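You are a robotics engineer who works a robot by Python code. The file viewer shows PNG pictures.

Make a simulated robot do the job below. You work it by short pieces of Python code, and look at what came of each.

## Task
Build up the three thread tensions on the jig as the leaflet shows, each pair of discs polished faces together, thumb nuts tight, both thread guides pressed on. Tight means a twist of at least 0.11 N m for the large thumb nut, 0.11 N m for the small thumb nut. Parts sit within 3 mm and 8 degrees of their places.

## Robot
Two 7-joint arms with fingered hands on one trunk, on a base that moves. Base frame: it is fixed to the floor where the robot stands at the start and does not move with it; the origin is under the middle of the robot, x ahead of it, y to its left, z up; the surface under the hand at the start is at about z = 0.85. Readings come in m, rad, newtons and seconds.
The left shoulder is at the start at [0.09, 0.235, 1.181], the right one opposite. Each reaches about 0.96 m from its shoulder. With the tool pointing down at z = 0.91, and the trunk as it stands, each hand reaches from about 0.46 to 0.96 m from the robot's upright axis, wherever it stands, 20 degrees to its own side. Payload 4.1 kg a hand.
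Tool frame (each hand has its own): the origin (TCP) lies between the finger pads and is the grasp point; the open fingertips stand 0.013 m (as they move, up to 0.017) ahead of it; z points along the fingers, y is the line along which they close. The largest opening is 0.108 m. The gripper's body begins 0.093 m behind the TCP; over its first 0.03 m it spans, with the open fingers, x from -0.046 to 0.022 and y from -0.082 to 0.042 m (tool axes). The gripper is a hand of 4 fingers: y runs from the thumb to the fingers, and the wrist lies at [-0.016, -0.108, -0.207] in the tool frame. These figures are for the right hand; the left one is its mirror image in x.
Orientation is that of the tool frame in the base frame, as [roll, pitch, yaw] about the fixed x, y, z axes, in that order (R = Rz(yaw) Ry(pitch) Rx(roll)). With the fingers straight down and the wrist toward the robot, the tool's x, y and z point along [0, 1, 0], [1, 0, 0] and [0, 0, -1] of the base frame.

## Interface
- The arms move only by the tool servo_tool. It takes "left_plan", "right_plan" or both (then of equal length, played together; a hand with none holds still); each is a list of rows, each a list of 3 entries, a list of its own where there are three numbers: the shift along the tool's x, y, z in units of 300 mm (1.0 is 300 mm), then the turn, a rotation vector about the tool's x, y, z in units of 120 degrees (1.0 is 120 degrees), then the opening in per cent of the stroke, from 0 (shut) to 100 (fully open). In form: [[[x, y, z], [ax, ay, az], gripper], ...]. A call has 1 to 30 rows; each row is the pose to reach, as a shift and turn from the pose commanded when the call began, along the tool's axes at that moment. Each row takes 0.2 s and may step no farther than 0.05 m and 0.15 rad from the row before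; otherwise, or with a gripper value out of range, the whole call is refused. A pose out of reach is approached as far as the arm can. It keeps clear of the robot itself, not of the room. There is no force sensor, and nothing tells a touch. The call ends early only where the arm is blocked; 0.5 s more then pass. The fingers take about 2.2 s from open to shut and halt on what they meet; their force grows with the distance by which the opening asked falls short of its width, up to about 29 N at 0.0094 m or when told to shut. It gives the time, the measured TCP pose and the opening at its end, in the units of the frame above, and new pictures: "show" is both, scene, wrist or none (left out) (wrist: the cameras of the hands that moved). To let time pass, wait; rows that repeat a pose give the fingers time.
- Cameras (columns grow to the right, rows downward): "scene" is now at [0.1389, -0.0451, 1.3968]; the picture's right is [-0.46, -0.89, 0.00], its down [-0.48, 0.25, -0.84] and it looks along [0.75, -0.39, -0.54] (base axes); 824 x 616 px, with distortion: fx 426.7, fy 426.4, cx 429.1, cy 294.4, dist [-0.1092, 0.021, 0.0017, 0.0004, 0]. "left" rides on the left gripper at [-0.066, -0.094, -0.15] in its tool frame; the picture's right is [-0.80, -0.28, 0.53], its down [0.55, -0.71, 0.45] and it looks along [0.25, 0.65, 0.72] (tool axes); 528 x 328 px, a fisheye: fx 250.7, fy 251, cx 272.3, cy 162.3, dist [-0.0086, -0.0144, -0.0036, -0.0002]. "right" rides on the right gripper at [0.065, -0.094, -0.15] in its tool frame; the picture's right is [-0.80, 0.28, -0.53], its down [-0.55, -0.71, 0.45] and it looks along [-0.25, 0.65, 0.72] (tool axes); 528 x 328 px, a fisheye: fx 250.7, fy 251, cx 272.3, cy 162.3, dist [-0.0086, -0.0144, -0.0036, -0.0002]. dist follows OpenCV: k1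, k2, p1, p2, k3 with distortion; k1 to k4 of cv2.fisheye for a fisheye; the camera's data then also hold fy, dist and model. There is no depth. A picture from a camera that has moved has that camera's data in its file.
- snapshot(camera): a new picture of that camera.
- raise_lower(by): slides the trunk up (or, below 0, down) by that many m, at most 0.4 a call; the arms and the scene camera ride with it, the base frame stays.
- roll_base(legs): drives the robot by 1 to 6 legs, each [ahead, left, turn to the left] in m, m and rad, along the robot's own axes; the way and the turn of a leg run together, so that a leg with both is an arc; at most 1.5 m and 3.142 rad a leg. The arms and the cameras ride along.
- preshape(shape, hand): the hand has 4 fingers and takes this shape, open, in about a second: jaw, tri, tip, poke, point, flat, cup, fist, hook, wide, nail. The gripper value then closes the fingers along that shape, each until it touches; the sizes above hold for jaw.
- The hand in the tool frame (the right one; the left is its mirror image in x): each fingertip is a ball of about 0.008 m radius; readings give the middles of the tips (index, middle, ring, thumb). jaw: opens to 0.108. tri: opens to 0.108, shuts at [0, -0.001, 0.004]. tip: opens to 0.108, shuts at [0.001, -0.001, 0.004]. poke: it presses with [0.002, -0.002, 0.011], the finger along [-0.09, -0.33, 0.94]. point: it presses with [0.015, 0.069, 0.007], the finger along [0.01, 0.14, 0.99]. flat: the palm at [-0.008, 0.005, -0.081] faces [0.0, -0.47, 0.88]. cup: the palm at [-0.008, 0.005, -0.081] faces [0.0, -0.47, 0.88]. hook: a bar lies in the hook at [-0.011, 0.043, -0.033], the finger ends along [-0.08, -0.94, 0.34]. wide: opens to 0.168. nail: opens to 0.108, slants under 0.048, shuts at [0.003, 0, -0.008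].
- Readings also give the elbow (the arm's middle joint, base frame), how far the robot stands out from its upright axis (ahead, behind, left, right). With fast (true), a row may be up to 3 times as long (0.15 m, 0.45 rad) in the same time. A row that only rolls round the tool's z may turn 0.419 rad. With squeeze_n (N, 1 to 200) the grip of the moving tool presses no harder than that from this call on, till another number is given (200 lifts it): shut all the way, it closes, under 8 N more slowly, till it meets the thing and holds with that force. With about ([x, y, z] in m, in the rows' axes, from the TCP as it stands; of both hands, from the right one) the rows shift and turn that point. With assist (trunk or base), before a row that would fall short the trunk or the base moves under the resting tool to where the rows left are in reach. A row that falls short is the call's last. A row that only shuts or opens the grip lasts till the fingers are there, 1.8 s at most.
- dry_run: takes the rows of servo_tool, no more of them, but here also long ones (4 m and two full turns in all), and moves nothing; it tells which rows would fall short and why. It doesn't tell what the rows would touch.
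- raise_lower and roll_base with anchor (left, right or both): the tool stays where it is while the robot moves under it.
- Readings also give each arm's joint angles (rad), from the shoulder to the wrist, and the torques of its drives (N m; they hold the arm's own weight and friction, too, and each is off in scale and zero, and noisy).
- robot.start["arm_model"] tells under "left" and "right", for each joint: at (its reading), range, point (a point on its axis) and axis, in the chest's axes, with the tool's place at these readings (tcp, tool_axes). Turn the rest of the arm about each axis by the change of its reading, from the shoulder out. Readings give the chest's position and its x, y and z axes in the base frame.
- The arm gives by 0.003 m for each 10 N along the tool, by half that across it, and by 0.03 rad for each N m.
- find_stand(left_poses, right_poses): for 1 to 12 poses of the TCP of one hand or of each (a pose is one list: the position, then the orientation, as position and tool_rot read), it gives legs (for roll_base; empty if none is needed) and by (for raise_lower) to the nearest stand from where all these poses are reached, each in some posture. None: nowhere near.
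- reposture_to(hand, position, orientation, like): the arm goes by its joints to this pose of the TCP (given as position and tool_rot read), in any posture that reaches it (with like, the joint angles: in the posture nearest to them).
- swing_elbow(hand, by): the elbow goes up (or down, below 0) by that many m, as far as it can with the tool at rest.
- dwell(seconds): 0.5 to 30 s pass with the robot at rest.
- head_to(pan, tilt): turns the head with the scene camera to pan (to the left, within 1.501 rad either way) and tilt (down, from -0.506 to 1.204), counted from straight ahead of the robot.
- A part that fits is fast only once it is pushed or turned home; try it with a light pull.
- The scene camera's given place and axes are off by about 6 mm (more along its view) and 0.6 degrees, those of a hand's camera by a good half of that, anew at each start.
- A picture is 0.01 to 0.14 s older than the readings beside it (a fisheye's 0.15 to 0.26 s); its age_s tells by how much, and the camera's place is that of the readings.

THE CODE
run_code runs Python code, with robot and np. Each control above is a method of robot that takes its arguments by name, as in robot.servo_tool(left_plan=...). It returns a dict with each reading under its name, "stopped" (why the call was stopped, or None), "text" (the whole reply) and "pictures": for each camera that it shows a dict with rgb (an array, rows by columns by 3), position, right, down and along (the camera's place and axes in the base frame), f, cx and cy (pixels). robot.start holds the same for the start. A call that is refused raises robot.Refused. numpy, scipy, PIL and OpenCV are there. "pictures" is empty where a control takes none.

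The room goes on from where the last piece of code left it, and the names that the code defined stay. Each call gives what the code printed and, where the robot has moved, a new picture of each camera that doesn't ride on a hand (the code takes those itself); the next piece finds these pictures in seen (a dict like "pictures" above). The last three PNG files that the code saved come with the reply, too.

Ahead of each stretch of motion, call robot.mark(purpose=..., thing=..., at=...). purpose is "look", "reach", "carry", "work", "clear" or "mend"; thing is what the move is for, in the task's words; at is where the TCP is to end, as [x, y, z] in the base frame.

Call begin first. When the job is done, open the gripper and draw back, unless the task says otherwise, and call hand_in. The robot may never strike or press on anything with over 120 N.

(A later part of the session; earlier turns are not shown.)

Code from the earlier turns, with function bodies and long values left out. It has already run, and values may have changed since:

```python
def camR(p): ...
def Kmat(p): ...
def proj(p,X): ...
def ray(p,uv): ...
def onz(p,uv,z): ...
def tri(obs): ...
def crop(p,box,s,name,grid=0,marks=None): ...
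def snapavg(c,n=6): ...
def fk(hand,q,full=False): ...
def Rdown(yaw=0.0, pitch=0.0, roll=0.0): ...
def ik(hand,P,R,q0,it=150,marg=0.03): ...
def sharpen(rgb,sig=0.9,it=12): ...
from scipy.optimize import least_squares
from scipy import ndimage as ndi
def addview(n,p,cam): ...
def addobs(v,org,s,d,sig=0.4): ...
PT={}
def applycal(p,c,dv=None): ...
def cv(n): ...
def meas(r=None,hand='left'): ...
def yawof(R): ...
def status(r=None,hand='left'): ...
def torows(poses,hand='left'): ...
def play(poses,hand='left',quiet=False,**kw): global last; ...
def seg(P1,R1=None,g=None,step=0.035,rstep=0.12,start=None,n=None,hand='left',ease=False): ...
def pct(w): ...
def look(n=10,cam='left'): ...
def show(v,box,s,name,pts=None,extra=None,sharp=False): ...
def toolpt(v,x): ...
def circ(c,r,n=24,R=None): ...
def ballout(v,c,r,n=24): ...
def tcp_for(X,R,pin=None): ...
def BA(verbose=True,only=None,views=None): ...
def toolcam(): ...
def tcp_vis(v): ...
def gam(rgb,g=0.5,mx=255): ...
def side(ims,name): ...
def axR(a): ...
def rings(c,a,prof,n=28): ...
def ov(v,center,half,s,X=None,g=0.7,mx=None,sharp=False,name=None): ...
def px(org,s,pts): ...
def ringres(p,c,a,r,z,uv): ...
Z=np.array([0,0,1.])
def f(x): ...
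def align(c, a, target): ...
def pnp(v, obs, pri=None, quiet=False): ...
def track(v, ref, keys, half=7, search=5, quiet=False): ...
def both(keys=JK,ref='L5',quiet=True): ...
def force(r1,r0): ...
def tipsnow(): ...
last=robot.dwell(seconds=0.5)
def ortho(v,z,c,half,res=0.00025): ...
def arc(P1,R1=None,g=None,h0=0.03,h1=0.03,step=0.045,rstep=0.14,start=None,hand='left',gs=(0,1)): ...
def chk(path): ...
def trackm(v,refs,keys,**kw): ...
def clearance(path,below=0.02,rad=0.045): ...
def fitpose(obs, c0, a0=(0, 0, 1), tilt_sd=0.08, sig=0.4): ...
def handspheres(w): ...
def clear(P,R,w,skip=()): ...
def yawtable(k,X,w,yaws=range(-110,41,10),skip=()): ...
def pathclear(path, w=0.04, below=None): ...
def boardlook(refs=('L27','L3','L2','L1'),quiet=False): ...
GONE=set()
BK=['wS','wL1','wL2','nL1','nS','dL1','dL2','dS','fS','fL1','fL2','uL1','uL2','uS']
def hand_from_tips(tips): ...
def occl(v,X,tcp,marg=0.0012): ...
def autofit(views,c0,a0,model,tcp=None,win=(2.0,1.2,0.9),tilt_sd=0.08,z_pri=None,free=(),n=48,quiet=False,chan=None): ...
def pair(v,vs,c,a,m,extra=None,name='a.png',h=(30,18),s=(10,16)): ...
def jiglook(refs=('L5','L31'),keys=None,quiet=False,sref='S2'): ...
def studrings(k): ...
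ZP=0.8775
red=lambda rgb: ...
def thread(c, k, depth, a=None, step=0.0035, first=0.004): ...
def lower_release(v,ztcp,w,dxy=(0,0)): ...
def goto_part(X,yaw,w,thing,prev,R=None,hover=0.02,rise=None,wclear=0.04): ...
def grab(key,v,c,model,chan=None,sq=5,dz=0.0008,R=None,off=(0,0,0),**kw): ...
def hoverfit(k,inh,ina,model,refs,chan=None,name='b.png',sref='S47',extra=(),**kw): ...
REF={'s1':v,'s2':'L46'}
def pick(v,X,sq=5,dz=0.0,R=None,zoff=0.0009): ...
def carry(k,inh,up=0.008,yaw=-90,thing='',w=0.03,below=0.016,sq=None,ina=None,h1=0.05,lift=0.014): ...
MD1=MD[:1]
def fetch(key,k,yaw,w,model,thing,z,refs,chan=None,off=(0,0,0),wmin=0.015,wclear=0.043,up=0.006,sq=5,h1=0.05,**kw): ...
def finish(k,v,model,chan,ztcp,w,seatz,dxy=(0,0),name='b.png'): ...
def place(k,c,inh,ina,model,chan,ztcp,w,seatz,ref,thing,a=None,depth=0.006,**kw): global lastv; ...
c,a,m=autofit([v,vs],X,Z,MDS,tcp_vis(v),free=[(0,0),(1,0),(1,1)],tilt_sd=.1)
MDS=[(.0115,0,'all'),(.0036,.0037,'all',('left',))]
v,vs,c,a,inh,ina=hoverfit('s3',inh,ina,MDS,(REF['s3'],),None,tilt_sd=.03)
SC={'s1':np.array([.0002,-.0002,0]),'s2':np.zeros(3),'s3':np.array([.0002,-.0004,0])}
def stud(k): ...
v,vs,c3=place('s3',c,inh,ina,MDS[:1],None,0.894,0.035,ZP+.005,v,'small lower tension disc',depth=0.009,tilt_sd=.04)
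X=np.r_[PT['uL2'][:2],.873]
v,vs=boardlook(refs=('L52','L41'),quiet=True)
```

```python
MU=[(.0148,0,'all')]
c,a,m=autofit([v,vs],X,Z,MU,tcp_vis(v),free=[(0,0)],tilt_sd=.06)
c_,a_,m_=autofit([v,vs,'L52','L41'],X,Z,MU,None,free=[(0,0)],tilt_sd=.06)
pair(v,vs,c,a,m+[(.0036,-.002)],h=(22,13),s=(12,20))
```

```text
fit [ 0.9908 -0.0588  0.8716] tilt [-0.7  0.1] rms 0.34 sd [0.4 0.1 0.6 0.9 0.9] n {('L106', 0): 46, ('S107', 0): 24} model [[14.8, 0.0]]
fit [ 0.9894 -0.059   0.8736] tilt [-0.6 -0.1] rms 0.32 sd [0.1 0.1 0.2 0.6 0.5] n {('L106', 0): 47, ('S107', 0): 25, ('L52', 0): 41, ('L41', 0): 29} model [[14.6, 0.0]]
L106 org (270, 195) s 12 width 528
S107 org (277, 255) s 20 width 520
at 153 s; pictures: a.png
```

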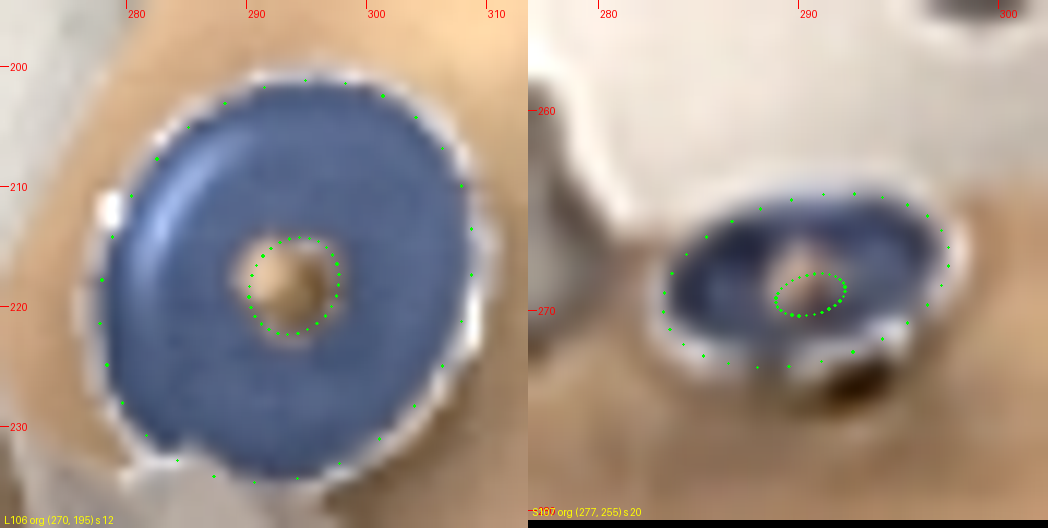

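```python
MU=[(.0147,0,'all')]; MUH=MU+[(.0035,-.002,'all',('left',))]
c=np.array([0.9900,-0.0589,0.8729])
inh,ina=grab('uL2',v,c,MU,None,dz=-0.0003,off=(0,0,-.0009),z_pri=(.873,.0007),tilt_sd=.05)
assert np.linalg.norm(inh-[0,-.001,.003])<0.004 and last['left_grip_width']>0.018 and ina[2]<-0.985
carry('s2',inh,up=0.009,thing='large upper tension disc')
v,vs,c,a,inh,ina=hoverfit('s2',inh,ina,MUH,('L78',),None,tilt_sd=.05)
```

```text
t=155.8 P=[ 0.9919 -0.0607  0.8747] yaw=-34.8 dP(mm)=[ 0.2  0.6 -0.1] dR(mrad)=[-2.  2.  4.] w=0.028 stopped=None
  tips [[-0.0014, 0.0199, 0.0038], [0.0094, -0.0043, -0.0567], [0.0268, -0.0067, -0.0652], [0.0015, -0.0217, 0.0031]] 
  q [1.234, 0.541, -0.956, 0.838, 1.344, -0.935, -0.173] elbow [0.5694, 0.0801, 1.0976] tau [20.64, 5.34, 6.46, 2.65, -0.46, 1.07, 0.32]
view L108
view S109
tcp [ 0.9909 -0.0594  0.8745] vs cmd [-0.7  1.9 -0.3] n 5 target in tool [-0.1 -1.1  2.5]
fit [ 0.9908 -0.0599  0.872 ] tilt [-5.1  1.7] rms 0.4 sd [0.3 0.1 0.4 0.7 1.4] n {('L108', 0): 26, ('S109', 0): 18} model 
in hand [-0.4  0.1  2.6] [-0.0272 -0.0894 -0.9956]
L108 org (255, 184) s 10 width 480
S109 org (275, 253) s 16 width 480
{'s1t': 24, 's2t': 13, 's3t': 32}
21 every row is in reach
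t=160.5 P=[ 0.6716 -0.3077  0.9322] yaw=-90.1 dP(mm)=[-1.3  1.   0.2] dR(mrad)=[-2.  7. -2.] w=0.0261 stopped=None
  tips [[-0.0014, 0.0199, 0.0038], [0.0087, -0.0023, -0.062], [0.0271, -0.0057, -0.0691], [0.0015, -0.0217, 0.0031]] 
  q [1.169, 0.621, -1.025, 1.943, 1.438, -1.131, -0.117] elbow [0.5549, 0.1144, 1.0836] tau [15.27, 2.61, 11.03, 1.36, -0.61, 1.03, 0.12]
view L110
view S111
tcp [ 0.6713 -0.309   0.9333] vs cmd [-1.5 -0.3  1.3] scene n 8
fit [ 0.6695 -0.3073  0.9347] tilt [-2.1  2. ] rms 0.43 sd [0.2 0.2 0.4 0.7 0.8] n {('L110', 0): 29, ('L110', 1): 14, ('S111', 0): 17} model 
off [-2.   1.1 11.9] inh [-1.9 -1.7 -1.4]
L110 org (242, 171) s 10 width 720
S111 org (405, 328) s 16 width 704
at 160 s; pictures: scene, a.png, b.png
```

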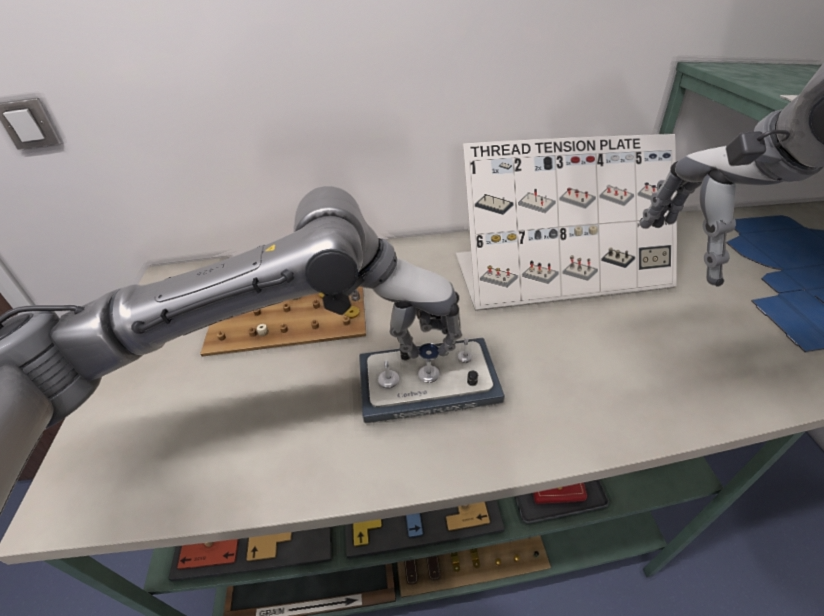

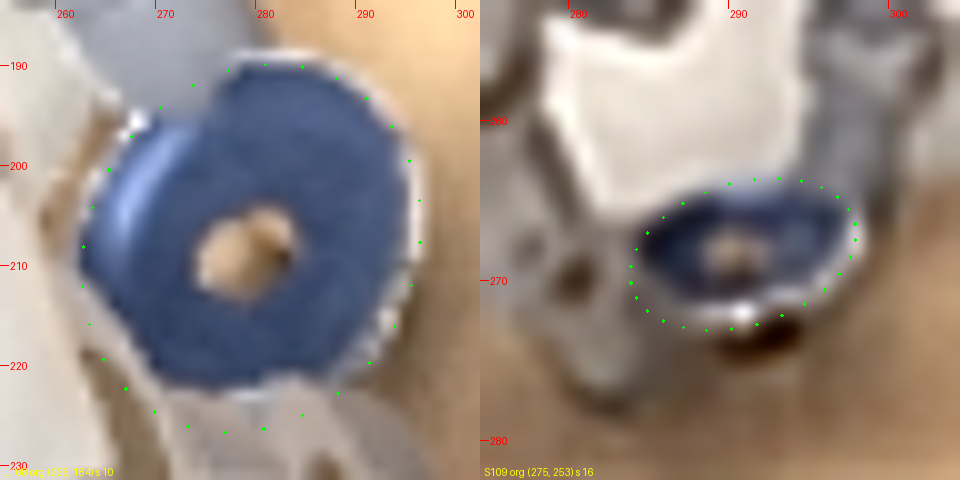

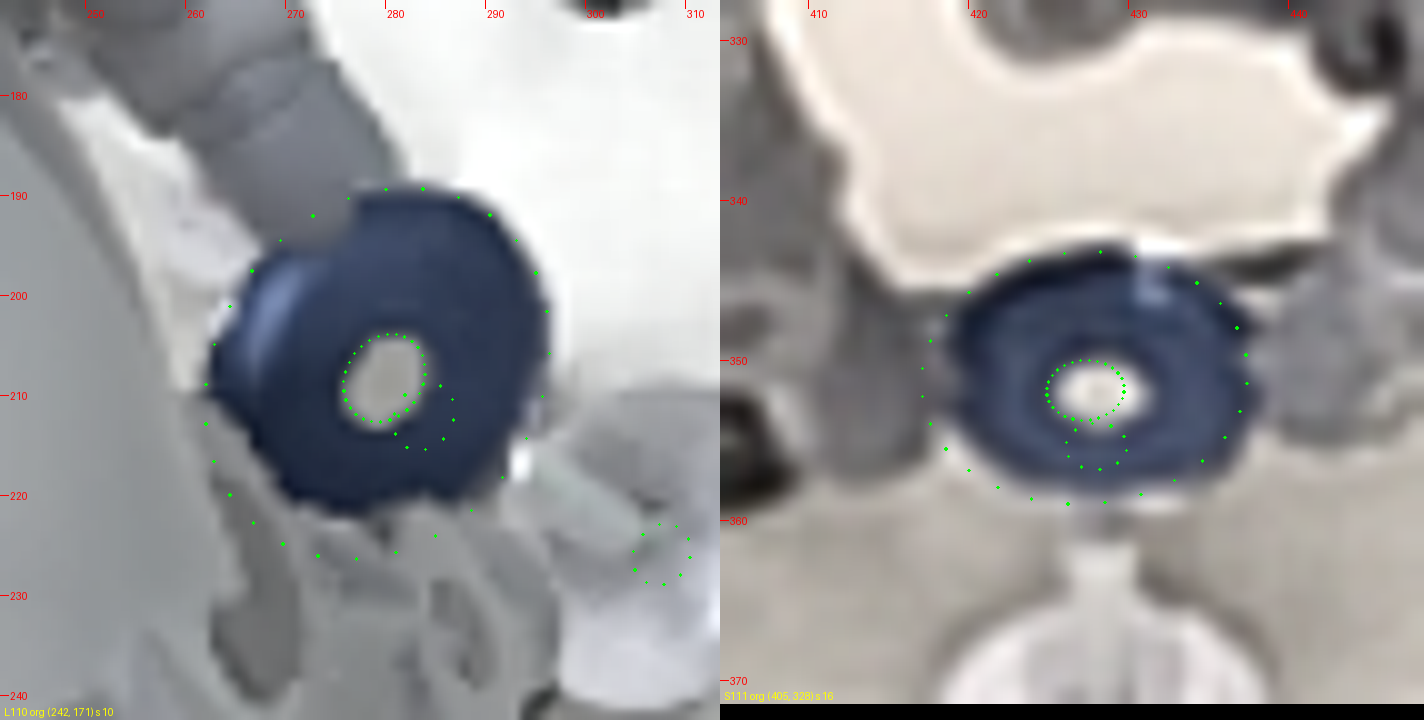

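```python
def holecen(v,u0,r=4.5,sign=1):
    # centre of the bright (or dark) blob round u0
    g=cv(v)['rgb'].mean(2)*sign; up=8; u=np.array(u0,float)
    for _ in range(3):
        s=np.arange(-r*up,r*up+1)/up; gx,gy=np.meshgrid(u[0]+s,u[1]+s); I=ndi.map_coordinates(g,[gy,gx],order=3)
        rr=np.hypot(gx-u[0],gy-u[1]); hi=np.percentile(I[rr<r*0.35],60); lo=np.percentile(I[(rr>r*.85)&(rr<=r)],40)
        lab,_=ndi.label((I>(hi+lo)/2)&(rr<=r)); M=lab==lab[len(s)//2,len(s)//2]
        u=np.array([gx[M].mean(),gy[M].mean()])
    return u,np.sqrt(M.sum()/np.pi)/up
def holetri(v,vs,c,k,zin=None,sign=(1,1),r=(6.5,4.2)):
    u1,r1=holecen(v,proj(cv(v),c)[0],r[0],sign[0]); u2,r2=holecen(vs,proj(cv(vs),c)[0],r[1],sign[1]); P,R=tcp_vis(v)
    h,e=tri([(cv(v),u1),(cv(vs),u2)]); print('hole',u1.round(2),r1.round(2),u2.round(2),r2.round(2),'off',((h-stud(k))*1000).round(1),'res',e,'in hand',(R.T@(h-P)*1000).round(1))
    if zin is not None:
        f=lambda x: np.r_[(proj(cv(v),x)[0]-u1)/0.45,(proj(cv(vs),x)[0]-u2)/0.25,((R.T@(x-P))[2]-zin)/0.0013]
        h=least_squares(f,h,x_scale=.001).x; print(' with height prior: off',((h-stud(k))*1000).round(1),'in hand',(R.T@(h-P)*1000).round(1))
    return h
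h=holetri(v,vs,c-[0,0,.002],'s2',zin=0.0042)
```

```text
hole [280.17 208.67] 4.15 [428.36 352.12] 2.27 off [-0.7 -0.4  7.4] res [array([-0.42, -0.15]), array([-0.11,  0.21])] in hand [-0.6 -0.2  3. ]
 with height prior: off [-0.6 -0.5  7.1] in hand [-0.4 -0.1  3.3]
at 160 s; pictures: none, as the robot has not moved
```

```python
P,R=tcp_vis(v); c=h+[0,0,.002]; inh=R.T@(c-P); ina=R.T@Z
v,vs,c3=place('s2',c,inh,ina,MU,None,0.8955,0.043,ZP+.012,v,'large upper tension disc',depth=0.006,tilt_sd=.04)
```

```text
t=162.0 P=[ 0.6724 -0.3087  0.9168] yaw=-90.1 dP(mm)=[-1.1 -0.5 -0. ] dR(mrad)=[-3.  7. -2.] w=0.0267 stopped=None
  tips [[-0.0014, 0.0199, 0.0038], [0.0087, -0.0023, -0.062], [0.0271, -0.0057, -0.0691], [0.0015, -0.0217, 0.0031]] 
  q [1.148, 0.616, -1.038, 1.934, 1.417, -1.117, -0.131] elbow [0.5543, 0.115, 1.0795] tau [15.09, 2.09, 10.84, 2.12, -0.57, 0.92, 0.2]
view L112
view S113
tcp [ 0.6723 -0.3082  0.9193] vs cmd [-1.1 -0.   2.5] scene n 8
fit [ 0.6707 -0.3073  0.9198] tilt [-1.1  1.1] rms 0.32 sd [0.2 0.2 0.3 0.7 0.9] n {('L112', 0): 28, ('S113', 0): 19} model 
off [-0.8  1.1 -3. ] moved in hand [-1.2 -0.8 -1.9] tilt change 1.5
L112 org (252, 181) s 10 width 520
S113 org (411, 341) s 16 width 512
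Traceback (most recent call last):
  File "code76", line 3, in <module>
    v,vs,c3=place('s2',c,inh,ina,MU,None,0.8955,0.043,ZP+.012,v,'large upper tension disc',depth=0.006,tilt_sd=.04)
            ~~~~~^^^^^^^^^^^^^^^^^^^^^^^^^^^^^^^^^^^^^^^^^^^^^^^^^^^^^^^^^^^^^^^^^^^^^^^^^^^^^^^^^^^^^^^^^^^^^^^^^^
  File "code70", line 17, in place
    assert off[2]<-0.003 and d[2]>-0.0025 and np.hypot(*off[:2])<0.0025 and tc<9,'not threaded'
           ^^^^^^^^^^^^^^^^^^^^^^^^^^^^^^^^^^^^^^^^^^^^^^^^^^^^^^^^^^^^^^^^^^^^^
AssertionError: not threaded
at 162 s; pictures: scene, a.png
```

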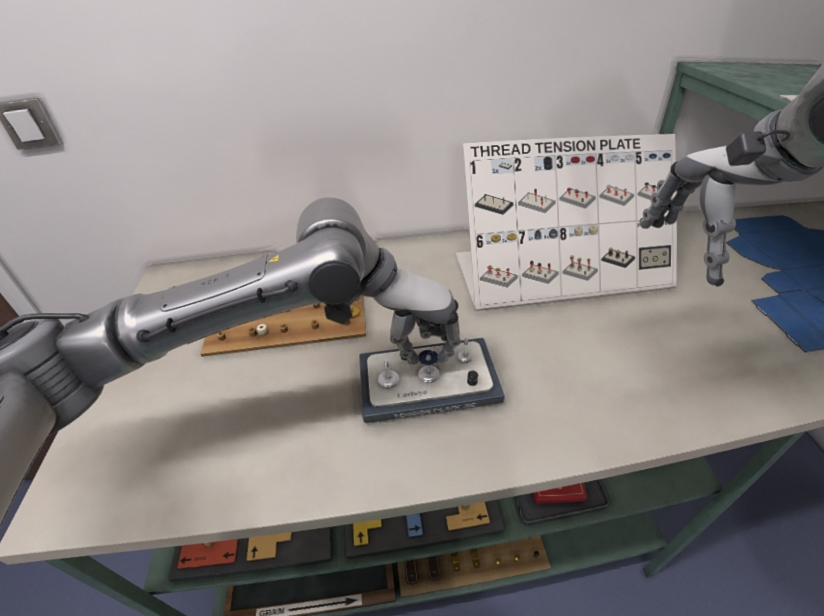

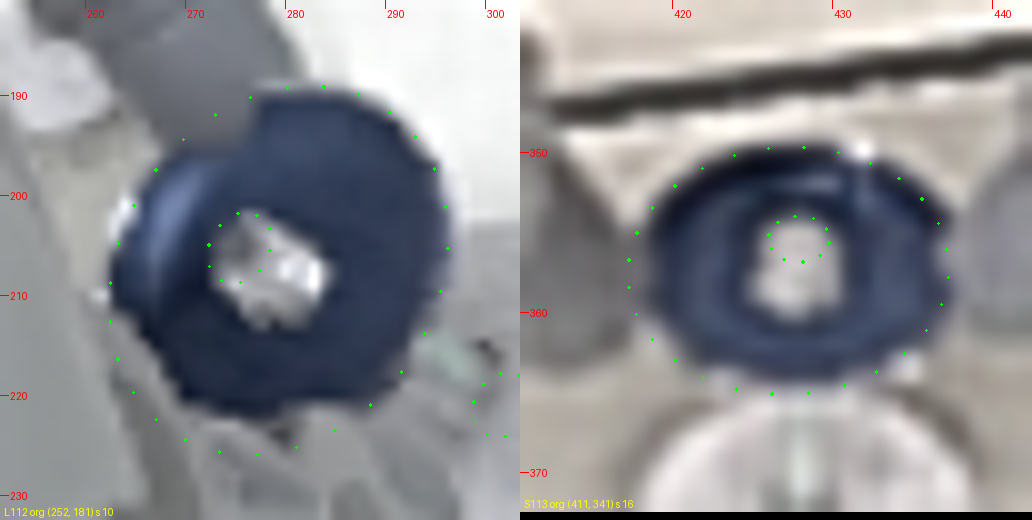

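```python
v,vs,c3=finish('s2','L112',MU,None,0.8945,0.043,ZP+.012,(0,0),name='c.png')
assert abs(c3[2]-0.8895)<0.004
X=np.r_[PT['uL1'][:2],.873]
goto_part(X,-35,.046,'large upper tension disc',None,wclear=0.043)
v,vs=boardlook(refs=('L106','L41','L74','L62'),quiet=False)
c,a,m=autofit([v,vs],X,Z,MU,tcp_vis(v),z_pri=(.873,.0003),tilt_sd=.05); print((c-X)*1000)
pair(v,vs,c,a,m,h=(22,13),s=(12,20))
show(v,(150,60,528,328),4,'b.png',pts=[k for k in BK if k not in GONE])
```

```text
t=164.5 P=[ 0.6719 -0.3081  0.8919] yaw=-90.1 dP(mm)=[-1.6  0.1 -0.1] dR(mrad)=[-2.  7. -2.] w=0.0407 stopped=None
  tips [[-0.0003, 0.0281, 0.0045], [0.0087, -0.0036, -0.0516], [0.0272, -0.0087, -0.0601], [0.0018, -0.03, 0.0029]] 
  q [1.112, 0.604, -1.063, 1.922, 1.381, -1.093, -0.148] elbow [0.5474, 0.114, 1.0601] tau [15.01, 2.22, 11.07, 2.03, -0.56, 0.96, 0.12]
view L114
view S115
tcp [ 0.6719 -0.3083  0.8923] vs cmd [-1.6 -0.   0.3] scene n 8
fit [ 0.6714 -0.3076  0.8889] tilt [-0.3  2.7] rms 0.41 sd [0.2 0.2 0.3 0.7 0.7] n {('L114', 0): 42, ('S115', 0): 27} model 
seat off [-0.   0.8 -0.6]
L114 org (253, 183) s 10 width 520
S115 org (411, 354) s 16 width 512
{'s1t': 7, 's2t': 13, 's3t': 22}
24 every row is in reach
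t=170.2 P=[0.9865 0.0514 0.8938] yaw=-35.1 dP(mm)=[-1.1  0.4 -1.7] dR(mrad)=[-0.  5. -1.] w=0.0427 stopped=None
  tips [[-0.0004, 0.0302, 0.006], [0.0087, -0.0039, -0.0519], [0.0272, -0.0087, -0.0601], [0.0035, -0.0311, 0.0034]] 
  q [1.234, 0.66, -0.887, 0.744, 1.485, -1.009, -0.422] elbow [0.5609, 0.1218, 1.1187] tau [19.33, 8.13, 5.29, 2.75, -0.46, 0.93, 0.18]
view L116
L116 dv [ 0.   2.6 -0.2  0.5  0.2  0.2] res {'wL2': [0.0, -0.2], 'wS': [0.1, -0.0], 'wL1': [0.0, 0.1], 'nL1': [0.2, 0.2], 'uL1': [-0.1, -0.2], 'uS': [-0.4, 0.2]}
view S117
tcp [0.9872 0.0532 0.8957] vs cmd [-0.4  2.3  0.2]
fit [0.9862 0.0532 0.8729] tilt [-1.3  0.3] rms 0.38 sd [0.2 0.1 0.3 0.6 0.8] n {('L116', 0): 48, ('S117', 0): 26} model 
[ 0.1802  0.1562 -0.1054]
L116 org (270, 194) s 12 width 528
S117 org (223, 262) s 20 width 520
at 170 s; pictures: scene, c.png, a.png, b.png
```

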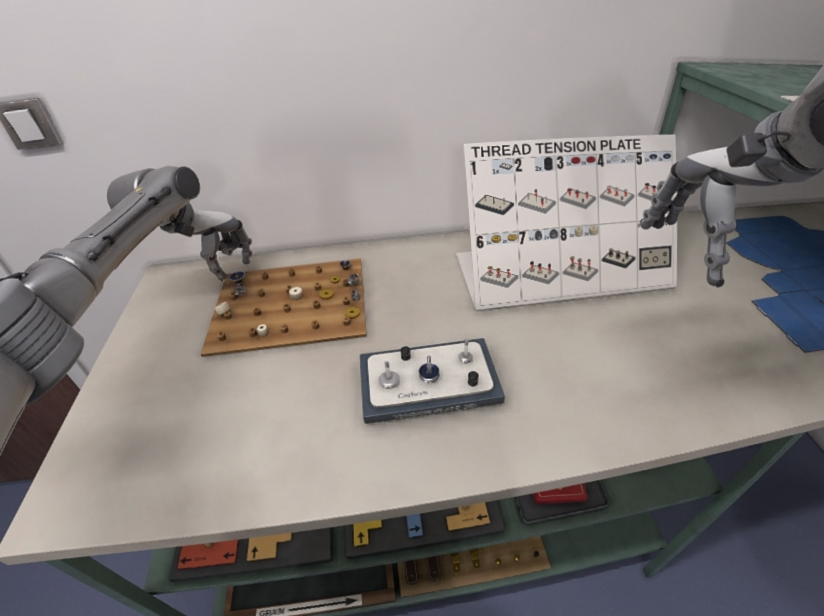

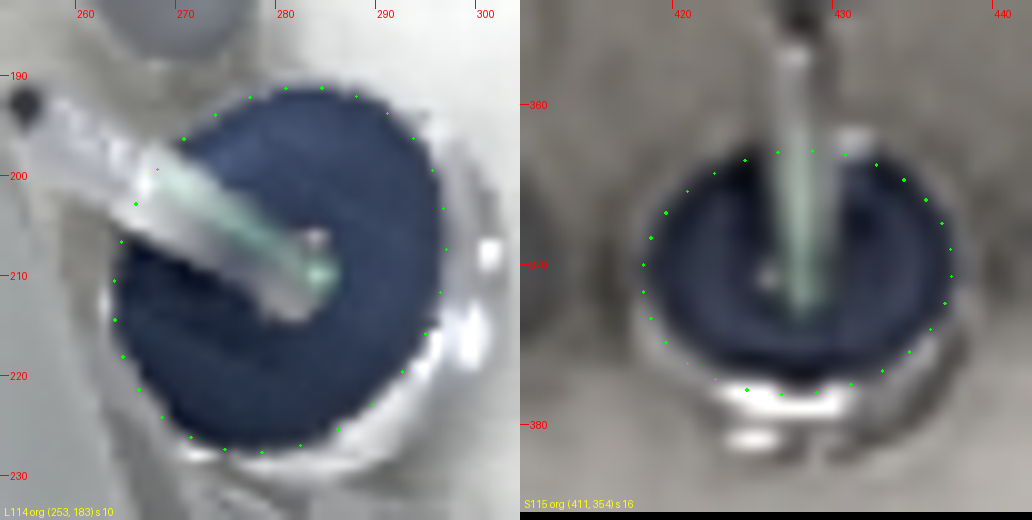

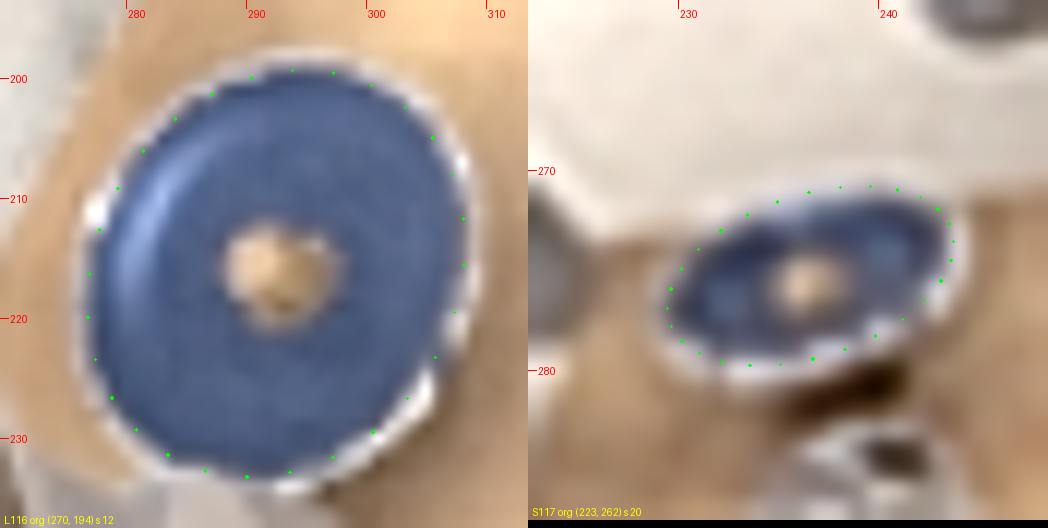

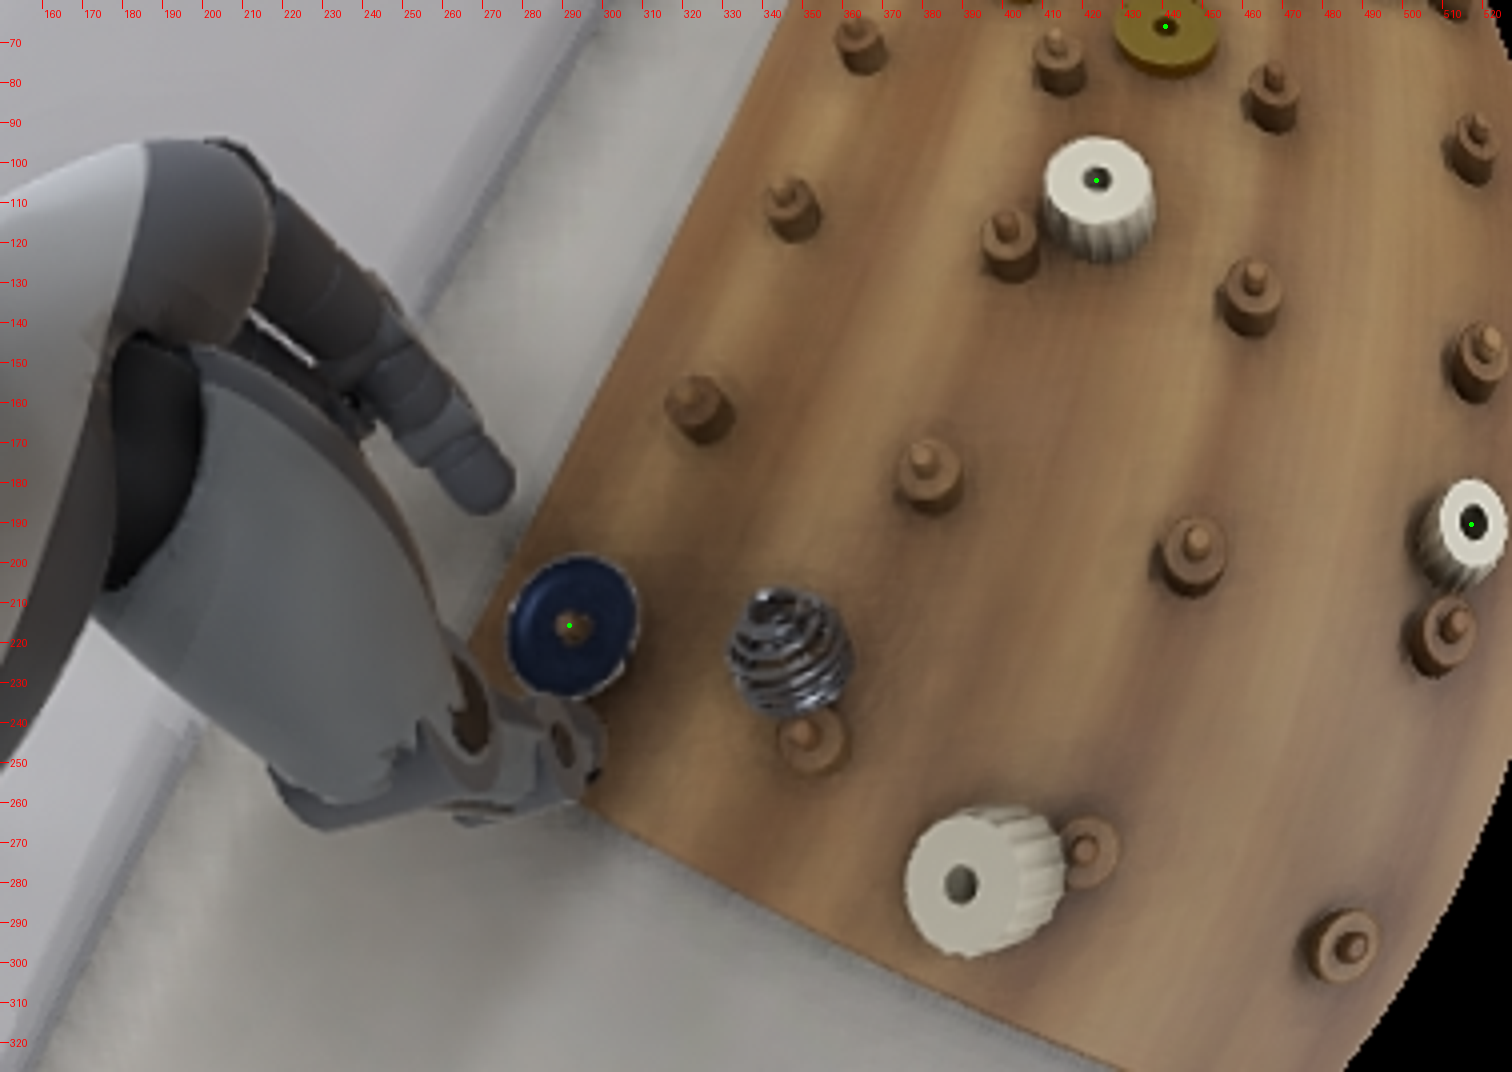

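```python
inh,ina=grab('uL1',v,c,MU,None,dz=0.0003,off=(0,0,-.0009),z_pri=(.873,.0005),tilt_sd=.04)
assert np.linalg.norm(inh-[0,-.001,.003])<0.004 and last['left_grip_width']>0.018 and ina[2]<-0.985
zin=inh[2]+0.0015
carry('s1',inh,up=0.008,thing='large upper tension disc')
v,vs,c,a,_,_=hoverfit('s1',inh,ina,MUH,('L90',),None,tilt_sd=.04)
h=holetri(v,vs,c-[0,0,.002],'s1',zin=zin)
```

```text
t=172.4 P=[0.9853 0.0506 0.8745] yaw=-35.1 dP(mm)=[-1.6  0.6 -0.9] dR(mrad)=[-0.  5. -1.] w=0.0272 stopped=None
  tips [[-0.0008, 0.0194, 0.0034], [0.0084, -0.0035, -0.0527], [0.0265, -0.0076, -0.062], [0.0006, -0.023, 0.0019]] 
  q [1.215, 0.639, -0.883, 0.719, 1.482, -0.988, -0.443] elbow [0.5601, 0.1172, 1.109] tau [19.08, 8.33, 5.94, 2.54, -0.49, 0.7, 0.22]
view L118
view S119
tcp [0.9858 0.0512 0.8762] vs cmd [-1.1  1.1  0.8] n 5 target in tool [ 1.8 -0.9  4.2]
fit [0.9843 0.0537 0.8738] tilt [-3.2  4.4] rms 0.42 sd [0.4 0.1 0.5 0.8 1.3] n {('L118', 0): 27, ('S119', 0): 17} model 
in hand [ 1.2 -2.7  2.4] [ 0.0312 -0.0911 -0.9954]
L118 org (254, 188) s 10 width 480
S119 org (220, 260) s 16 width 480
{'s1t': 10, 's2t': 23, 's3t': 84}
23 every row is in reach
t=178.2 P=[ 0.6697 -0.2498  0.9325] yaw=-89.7 dP(mm)=[ 0.  -0.5  1.5] dR(mrad)=[1. 4. 5.] w=0.025 stopped=None
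  tips [[-0.0014, 0.0186, 0.0047], [0.0092, -0.0026, -0.0611], [0.0279, -0.0056, -0.0684], [0.0006, -0.023, 0.0019]] 
  q [1.112, 0.756, -0.979, 2.025, 1.492, -1.134, -0.176] elbow [0.5357, 0.1666, 1.0877] tau [14.9, 3.24, 11.23, 1.79, -0.68, 0.93, 0.16]
view L120
view S121
tcp [ 0.6681 -0.249   0.9338] vs cmd [-1.5  0.3  2.9] scene n 6
fit [ 0.6692 -0.247   0.9321] tilt [-0.8  4.6] rms 0.38 sd [0.1 0.2 0.3 0.7 0.9] n {('L120', 0): 24, ('L120', 1): 13, ('S121', 0): 19} model 
off [-0.3 -0.4  9.3] inh [ 1.1 -2.   1.7]
L120 org (241, 174) s 10 width 720
S121 org (363, 334) s 16 width 704
hole [279.21 212.  ] 4.09 [386.41 357.49] 2.15 off [ 0.5 -1.3  5.5] res [array([-0.01, -0.  ]), array([-0.  ,  0.01])] in hand [ 1.9 -1.1  5.6]
 with height prior: off [ 0.3 -1.2  5.8] in hand [ 1.7 -1.2  5.2]
at 178 s; pictures: scene, a.png, b.png
```

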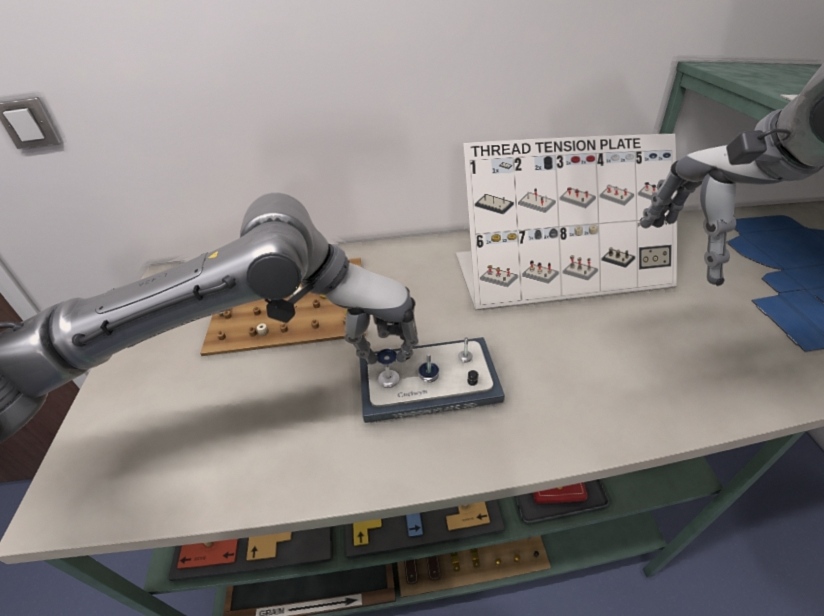

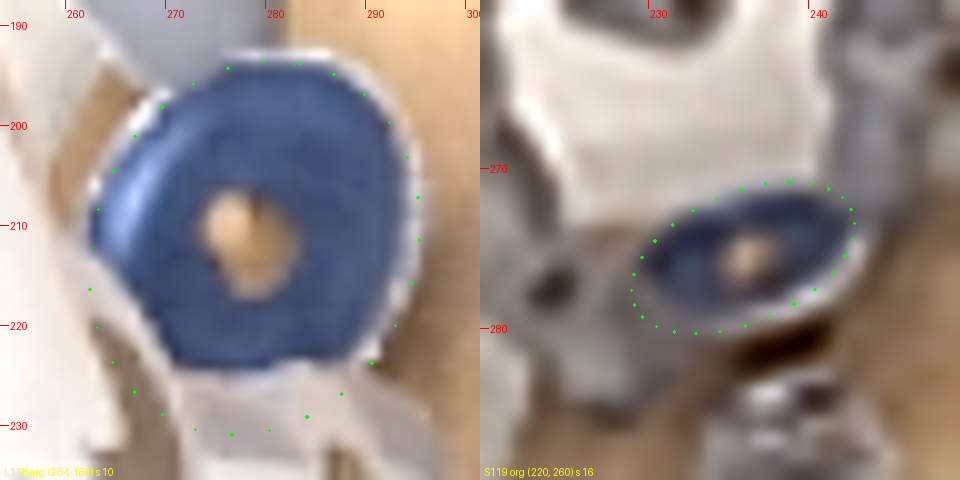

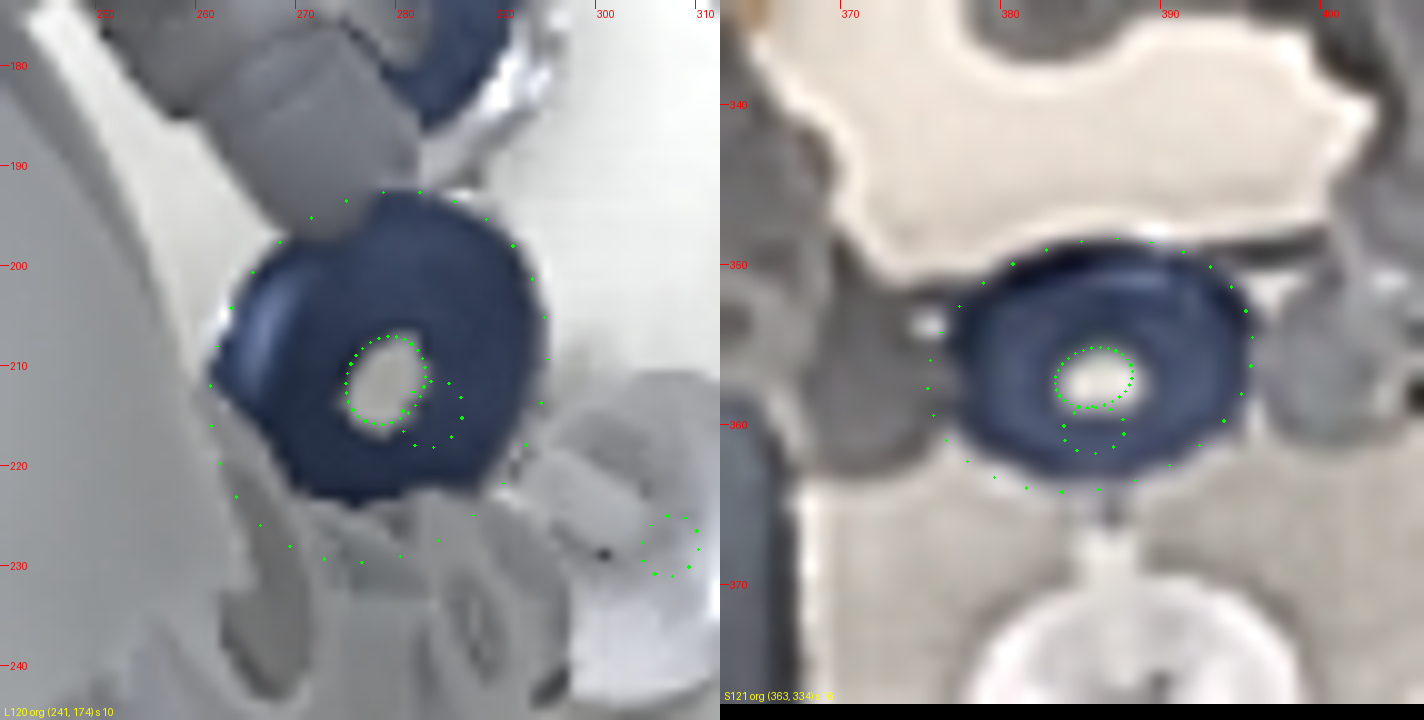

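```python
P,R=tcp_vis(v); c=h+[0,0,.002]; inh=R.T@(c-P)-[.0007,.0006,.0012]; ina=R.T@a
v,vs,c3=place('s1',c,inh,ina,MU,None,0.896,0.043,ZP+.0115,v,'large upper tension disc',depth=0.008,tilt_sd=.04)
assert abs(c3[2]-0.889)<0.003
yawtable('uS',np.r_[PT['uS'][:2],.872],.035,range(-50,11,5))
X=np.r_[PT['uS'][:2],.873]
goto_part(X,-40,.035,'small upper tension disc',None,wclear=0.043)
v,vs=boardlook(refs=('L52','L106','L41'),quiet=False)
MUS=[(.0102,0,'all')]
c,a,m=autofit([v,vs],X,Z,MUS,tcp_vis(v),z_pri=(.873,.0003),tilt_sd=.06,free=[(0,0)]); print((c-X)*1000)
pair(v,vs,c,a,m,h=(22,13),s=(12,20),name='c.png')
```

```text
t=179.7 P=[ 0.6695 -0.2496  0.9145] yaw=-89.8 dP(mm)=[ 0.2 -1.4 -0.6] dR(mrad)=[-2.  4.  4.] w=0.0248 stopped=None
  tips [[-0.0014, 0.0186, 0.0047], [0.0092, -0.0026, -0.0611], [0.0279, -0.0056, -0.0684], [0.0006, -0.023, 0.0019]] 
  q [1.086, 0.749, -0.995, 2.019, 1.468, -1.119, -0.192] elbow [0.5275, 0.1664, 1.0751] tau [14.29, 4.1, 10.41, 1.69, -0.61, 1.08, 0.13]
view L122
view S123
tcp [ 0.6686 -0.2479  0.9172] vs cmd [-0.7  0.3  2. ] scene n 6
fit [ 0.6698 -0.2467  0.915 ] tilt [2.3 1.8] rms 0.28 sd [0.1 0.2 0.3 0.6 0.8] n {('L122', 0): 26, ('S123', 0): 20} model 
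off [ 0.3 -0.1 -7.8] moved in hand [0.2 0.7 0.1] tilt change 4.3
L122 org (251, 184) s 10 width 520
S123 org (370, 347) s 16 width 512
t=182.1 P=[ 0.6681 -0.2486  0.8945] yaw=-89.8 dP(mm)=[-1.1 -0.5  0.5] dR(mrad)=[1. 4. 4.] w=0.0429 stopped=None
  tips [[0.0001, 0.0296, 0.005], [0.0104, -0.0033, -0.0517], [0.0266, -0.0086, -0.0597], [0.0012, -0.031, 0.0028]] 
  q [1.056, 0.738, -1.016, 2.009, 1.435, -1.1, -0.206] elbow [0.5271, 0.1672, 1.0646] tau [14.72, 3.64, 10.81, 1.42, -0.46, 0.96, 0.21]
view L124
view S125
tcp [ 0.6683 -0.2482  0.8963] vs cmd [-0.9 -0.1  2.3] scene n 7
fit [ 0.6696 -0.2467  0.8898] tilt [-1.4  2.6] rms 0.42 sd [0.2 0.1 0.2 0.8 0.6] n {('L124', 0): 35, ('S125', 0): 27} model 
seat off [ 0.2 -0.1  0.8]
L124 org (254, 186) s 10 width 520
S125 org (371, 358) s 16 width 512
uS -50:7x -45:6x -40:5 -35:5 -30:4 -25:4 -20:5 -15:6 -10:7 -5:6 0:4 5:2 10:1
{'s1t': 13, 's2t': 12, 's3t': 77}
17 every row is in reach
t=186.6 P=[ 0.9953 -0.1735  0.896 ] yaw=-39.9 dP(mm)=[-0.2 -0.4  0.5] dR(mrad)=[-3.  1.  1.] w=0.0333 stopped=None
  tips [[-0.0001, 0.0242, 0.0058], [0.0094, -0.0033, -0.0506], [0.0273, -0.0076, -0.0585], [0.0019, -0.026, 0.0036]] 
  q [1.344, 0.363, -0.979, 0.71, 1.347, -0.949, -0.183] elbow [0.5867, 0.004, 1.1158] tau [19.74, 5.29, 5.37, 2.04, -0.48, 0.87, 0.14]
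view L126
L126 dv [ 1.   1.1 -1.8  0.4 -0.2 -0.9] res {'wS': [0.1, 0.0], 'wL1': [-0.1, -0.1], 'wL2': [-0.0, 0.2], 'uS': [0.0, -0.1]}
view S127
tcp [ 0.9952 -0.1721  0.8961] vs cmd [-0.3  1.   0.6]
fit [ 0.9933 -0.1707  0.8741] tilt [1.1 0.3] rms 0.39 sd [0.4 0.1 0.6 1.4 1.3] n {('L126', 0): 33, ('S127', 0): 24} model [[10.3, 0.0]]
[-0.7101  0.3646  1.1258]
L126 org (269, 195) s 12 width 528
S127 org (330, 249) s 20 width 520
at 187 s; pictures: scene, a.png, b.png, c.png
```

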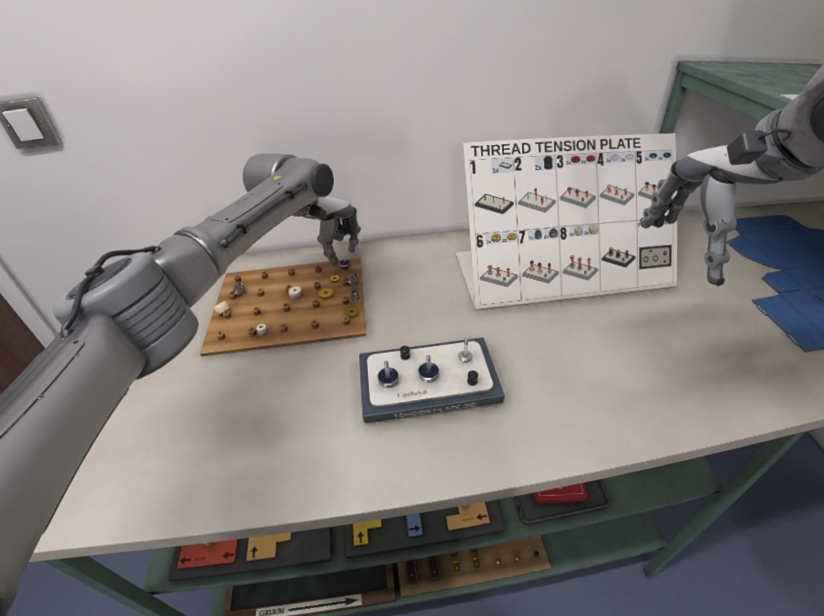

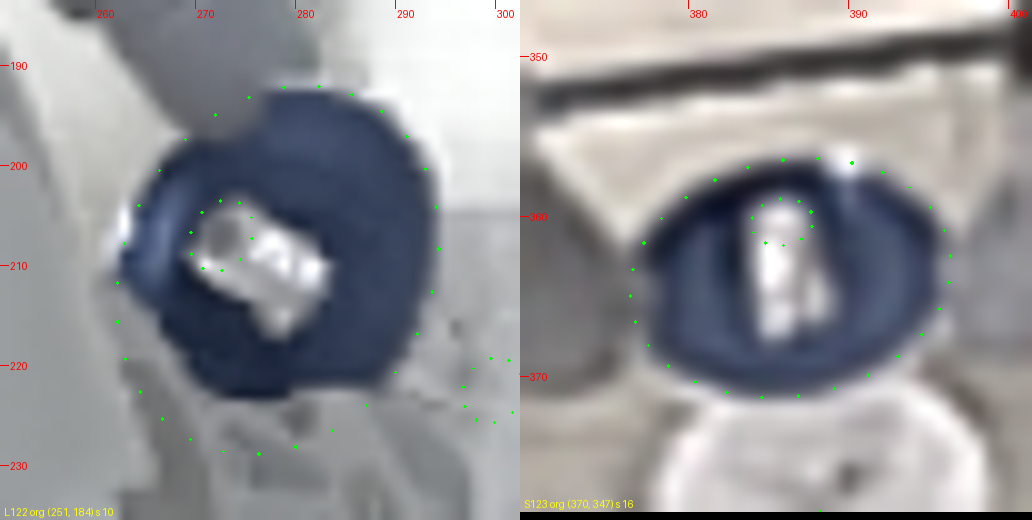

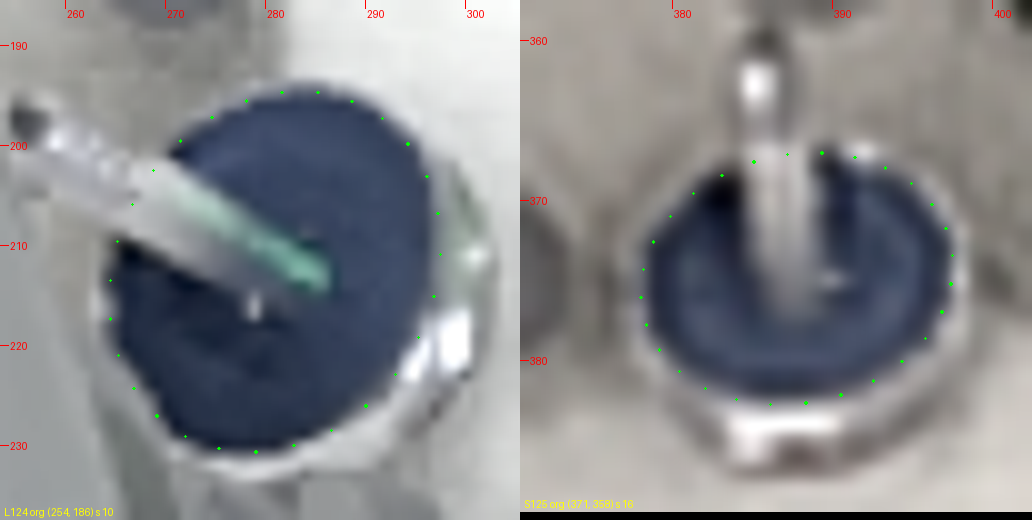

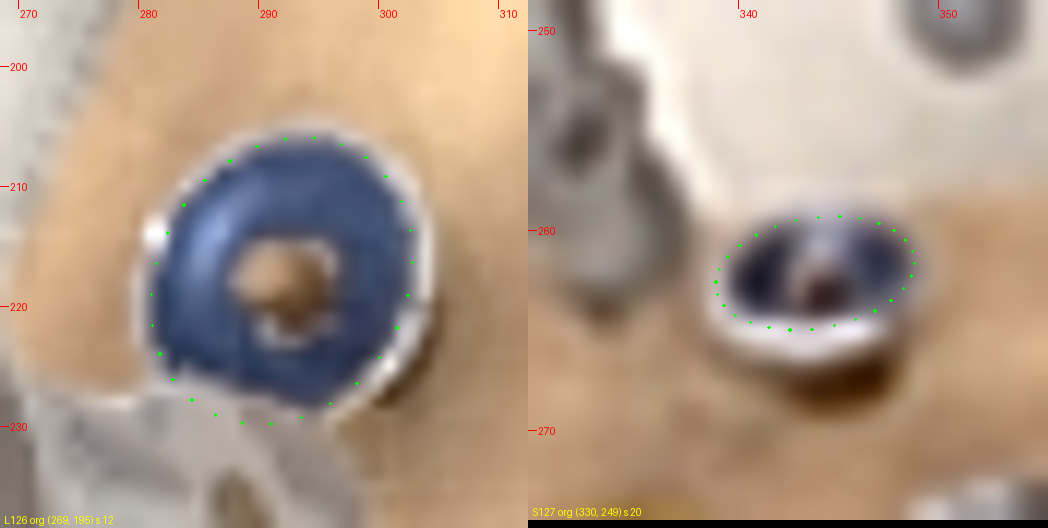

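```python
MUS=[(.0103,0,'all')]; MUSH=MUS+[(.0035,-.002,'all',('left',))]
c=np.array([0.9939,-0.1710,0.8731])
inh,ina=grab('uS',v,c,MUS,None,dz=0.0003,off=(0,0,-.0009),z_pri=(.873,.0005),tilt_sd=.04)
assert np.linalg.norm(inh-[0,-.001,.003])<0.0045 and last['left_grip_width']>0.012 and ina[2]<-0.98
zin=inh[2]+0.0015
carry('s3',inh,up=0.007,thing='small upper tension disc',h1=0.07)
v,vs,c,a,_,_=hoverfit('s3',inh,ina,MUSH,('L100',),None,tilt_sd=.04)
h=holetri(v,vs,c-[0,0,.002],'s3',zin=zin,r=(6,3.6))
```

```text
t=189.1 P=[ 0.9934 -0.1724  0.8754] yaw=-39.9 dP(mm)=[-1.1  0.5 -0.2] dR(mrad)=[-3.  1.  1.] w=0.0148 stopped=None
  tips [[-0.0002, 0.015, 0.0047], [0.0094, -0.0035, -0.0562], [0.0276, -0.0074, -0.0657], [0.0001, -0.016, 0.0027]] 
  q [1.323, 0.342, -0.977, 0.675, 1.346, -0.923, -0.211] elbow [0.5835, -0.0023, 1.1075] tau [20.48, 5.99, 5.05, 1.91, -0.68, 0.65, 0.11]
view L128
view S129
tcp [ 0.9932 -0.1722  0.8763] vs cmd [-1.3  0.7  0.7] n 3 target in tool [ 1.4 -0.3  4.1]
fit [ 0.9935 -0.1698  0.8744] tilt [3.4 8.1] rms 0.45 sd [0.6 0.2 0.7 1.  2.2] n {('L128', 0): 20, ('S129', 0): 13} model 
in hand [ 2.  -1.3  1.9] [ 0.1453 -0.0421 -0.9885]
L128 org (252, 186) s 10 width 480
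S129 org (328, 247) s 16 width 480
{'s1t': 84, 's2t': 31, 's3t': 10}
19 every row is in reach
t=193.4 P=[ 0.6952 -0.3715  0.9299] yaw=-89.9 dP(mm)=[-2.4 -0.5  1.6] dR(mrad)=[5. 2. 1.] w=0.0001 stopped=None
  tips [[-0.0017, 0.0036, 0.0039], [0.0094, -0.0034, -0.0566], [0.0267, -0.0065, -0.0638], [-0.0006, -0.0067, 0.0041]] 
  q [1.237, 0.463, -1.052, 1.758, 1.414, -1.127, -0.129] elbow [0.5718, 0.0516, 1.0861] tau [15.85, 2.25, 9.8, 0.7, -0.63, 0.84, 0.18]
view L130
view S131
tcp [ 0.6948 -0.371   0.9324] vs cmd [-2.8 -0.   4.1] scene n 6
fit [ 0.6946 -0.3622  0.9372] tilt [12.2  0.3] rms 0.39 sd [0.5 0.6 1.  3.  2.8] n {('L130', 0): 9, ('S131', 0): 7} model 
off [-2.9  7.7 14.4] inh [-0.1 -8.8 -4.8]
L130 org (241, 179) s 10 width 720
S131 org (439, 311) s 16 width 704
hole [280.33 217.03] 4.92 [461.12 334.28] 2.71 off [-3.5  8.5 12. ] res [array([-0.54, -0.32]), array([-0.19,  0.25])] in hand [-0.6 -9.7 -2.5]
 with height prior: off [-2.5  7.9 10.3] in hand [ 0.4 -9.  -0.7]
at 193 s; pictures: scene, a.png, b.png
```

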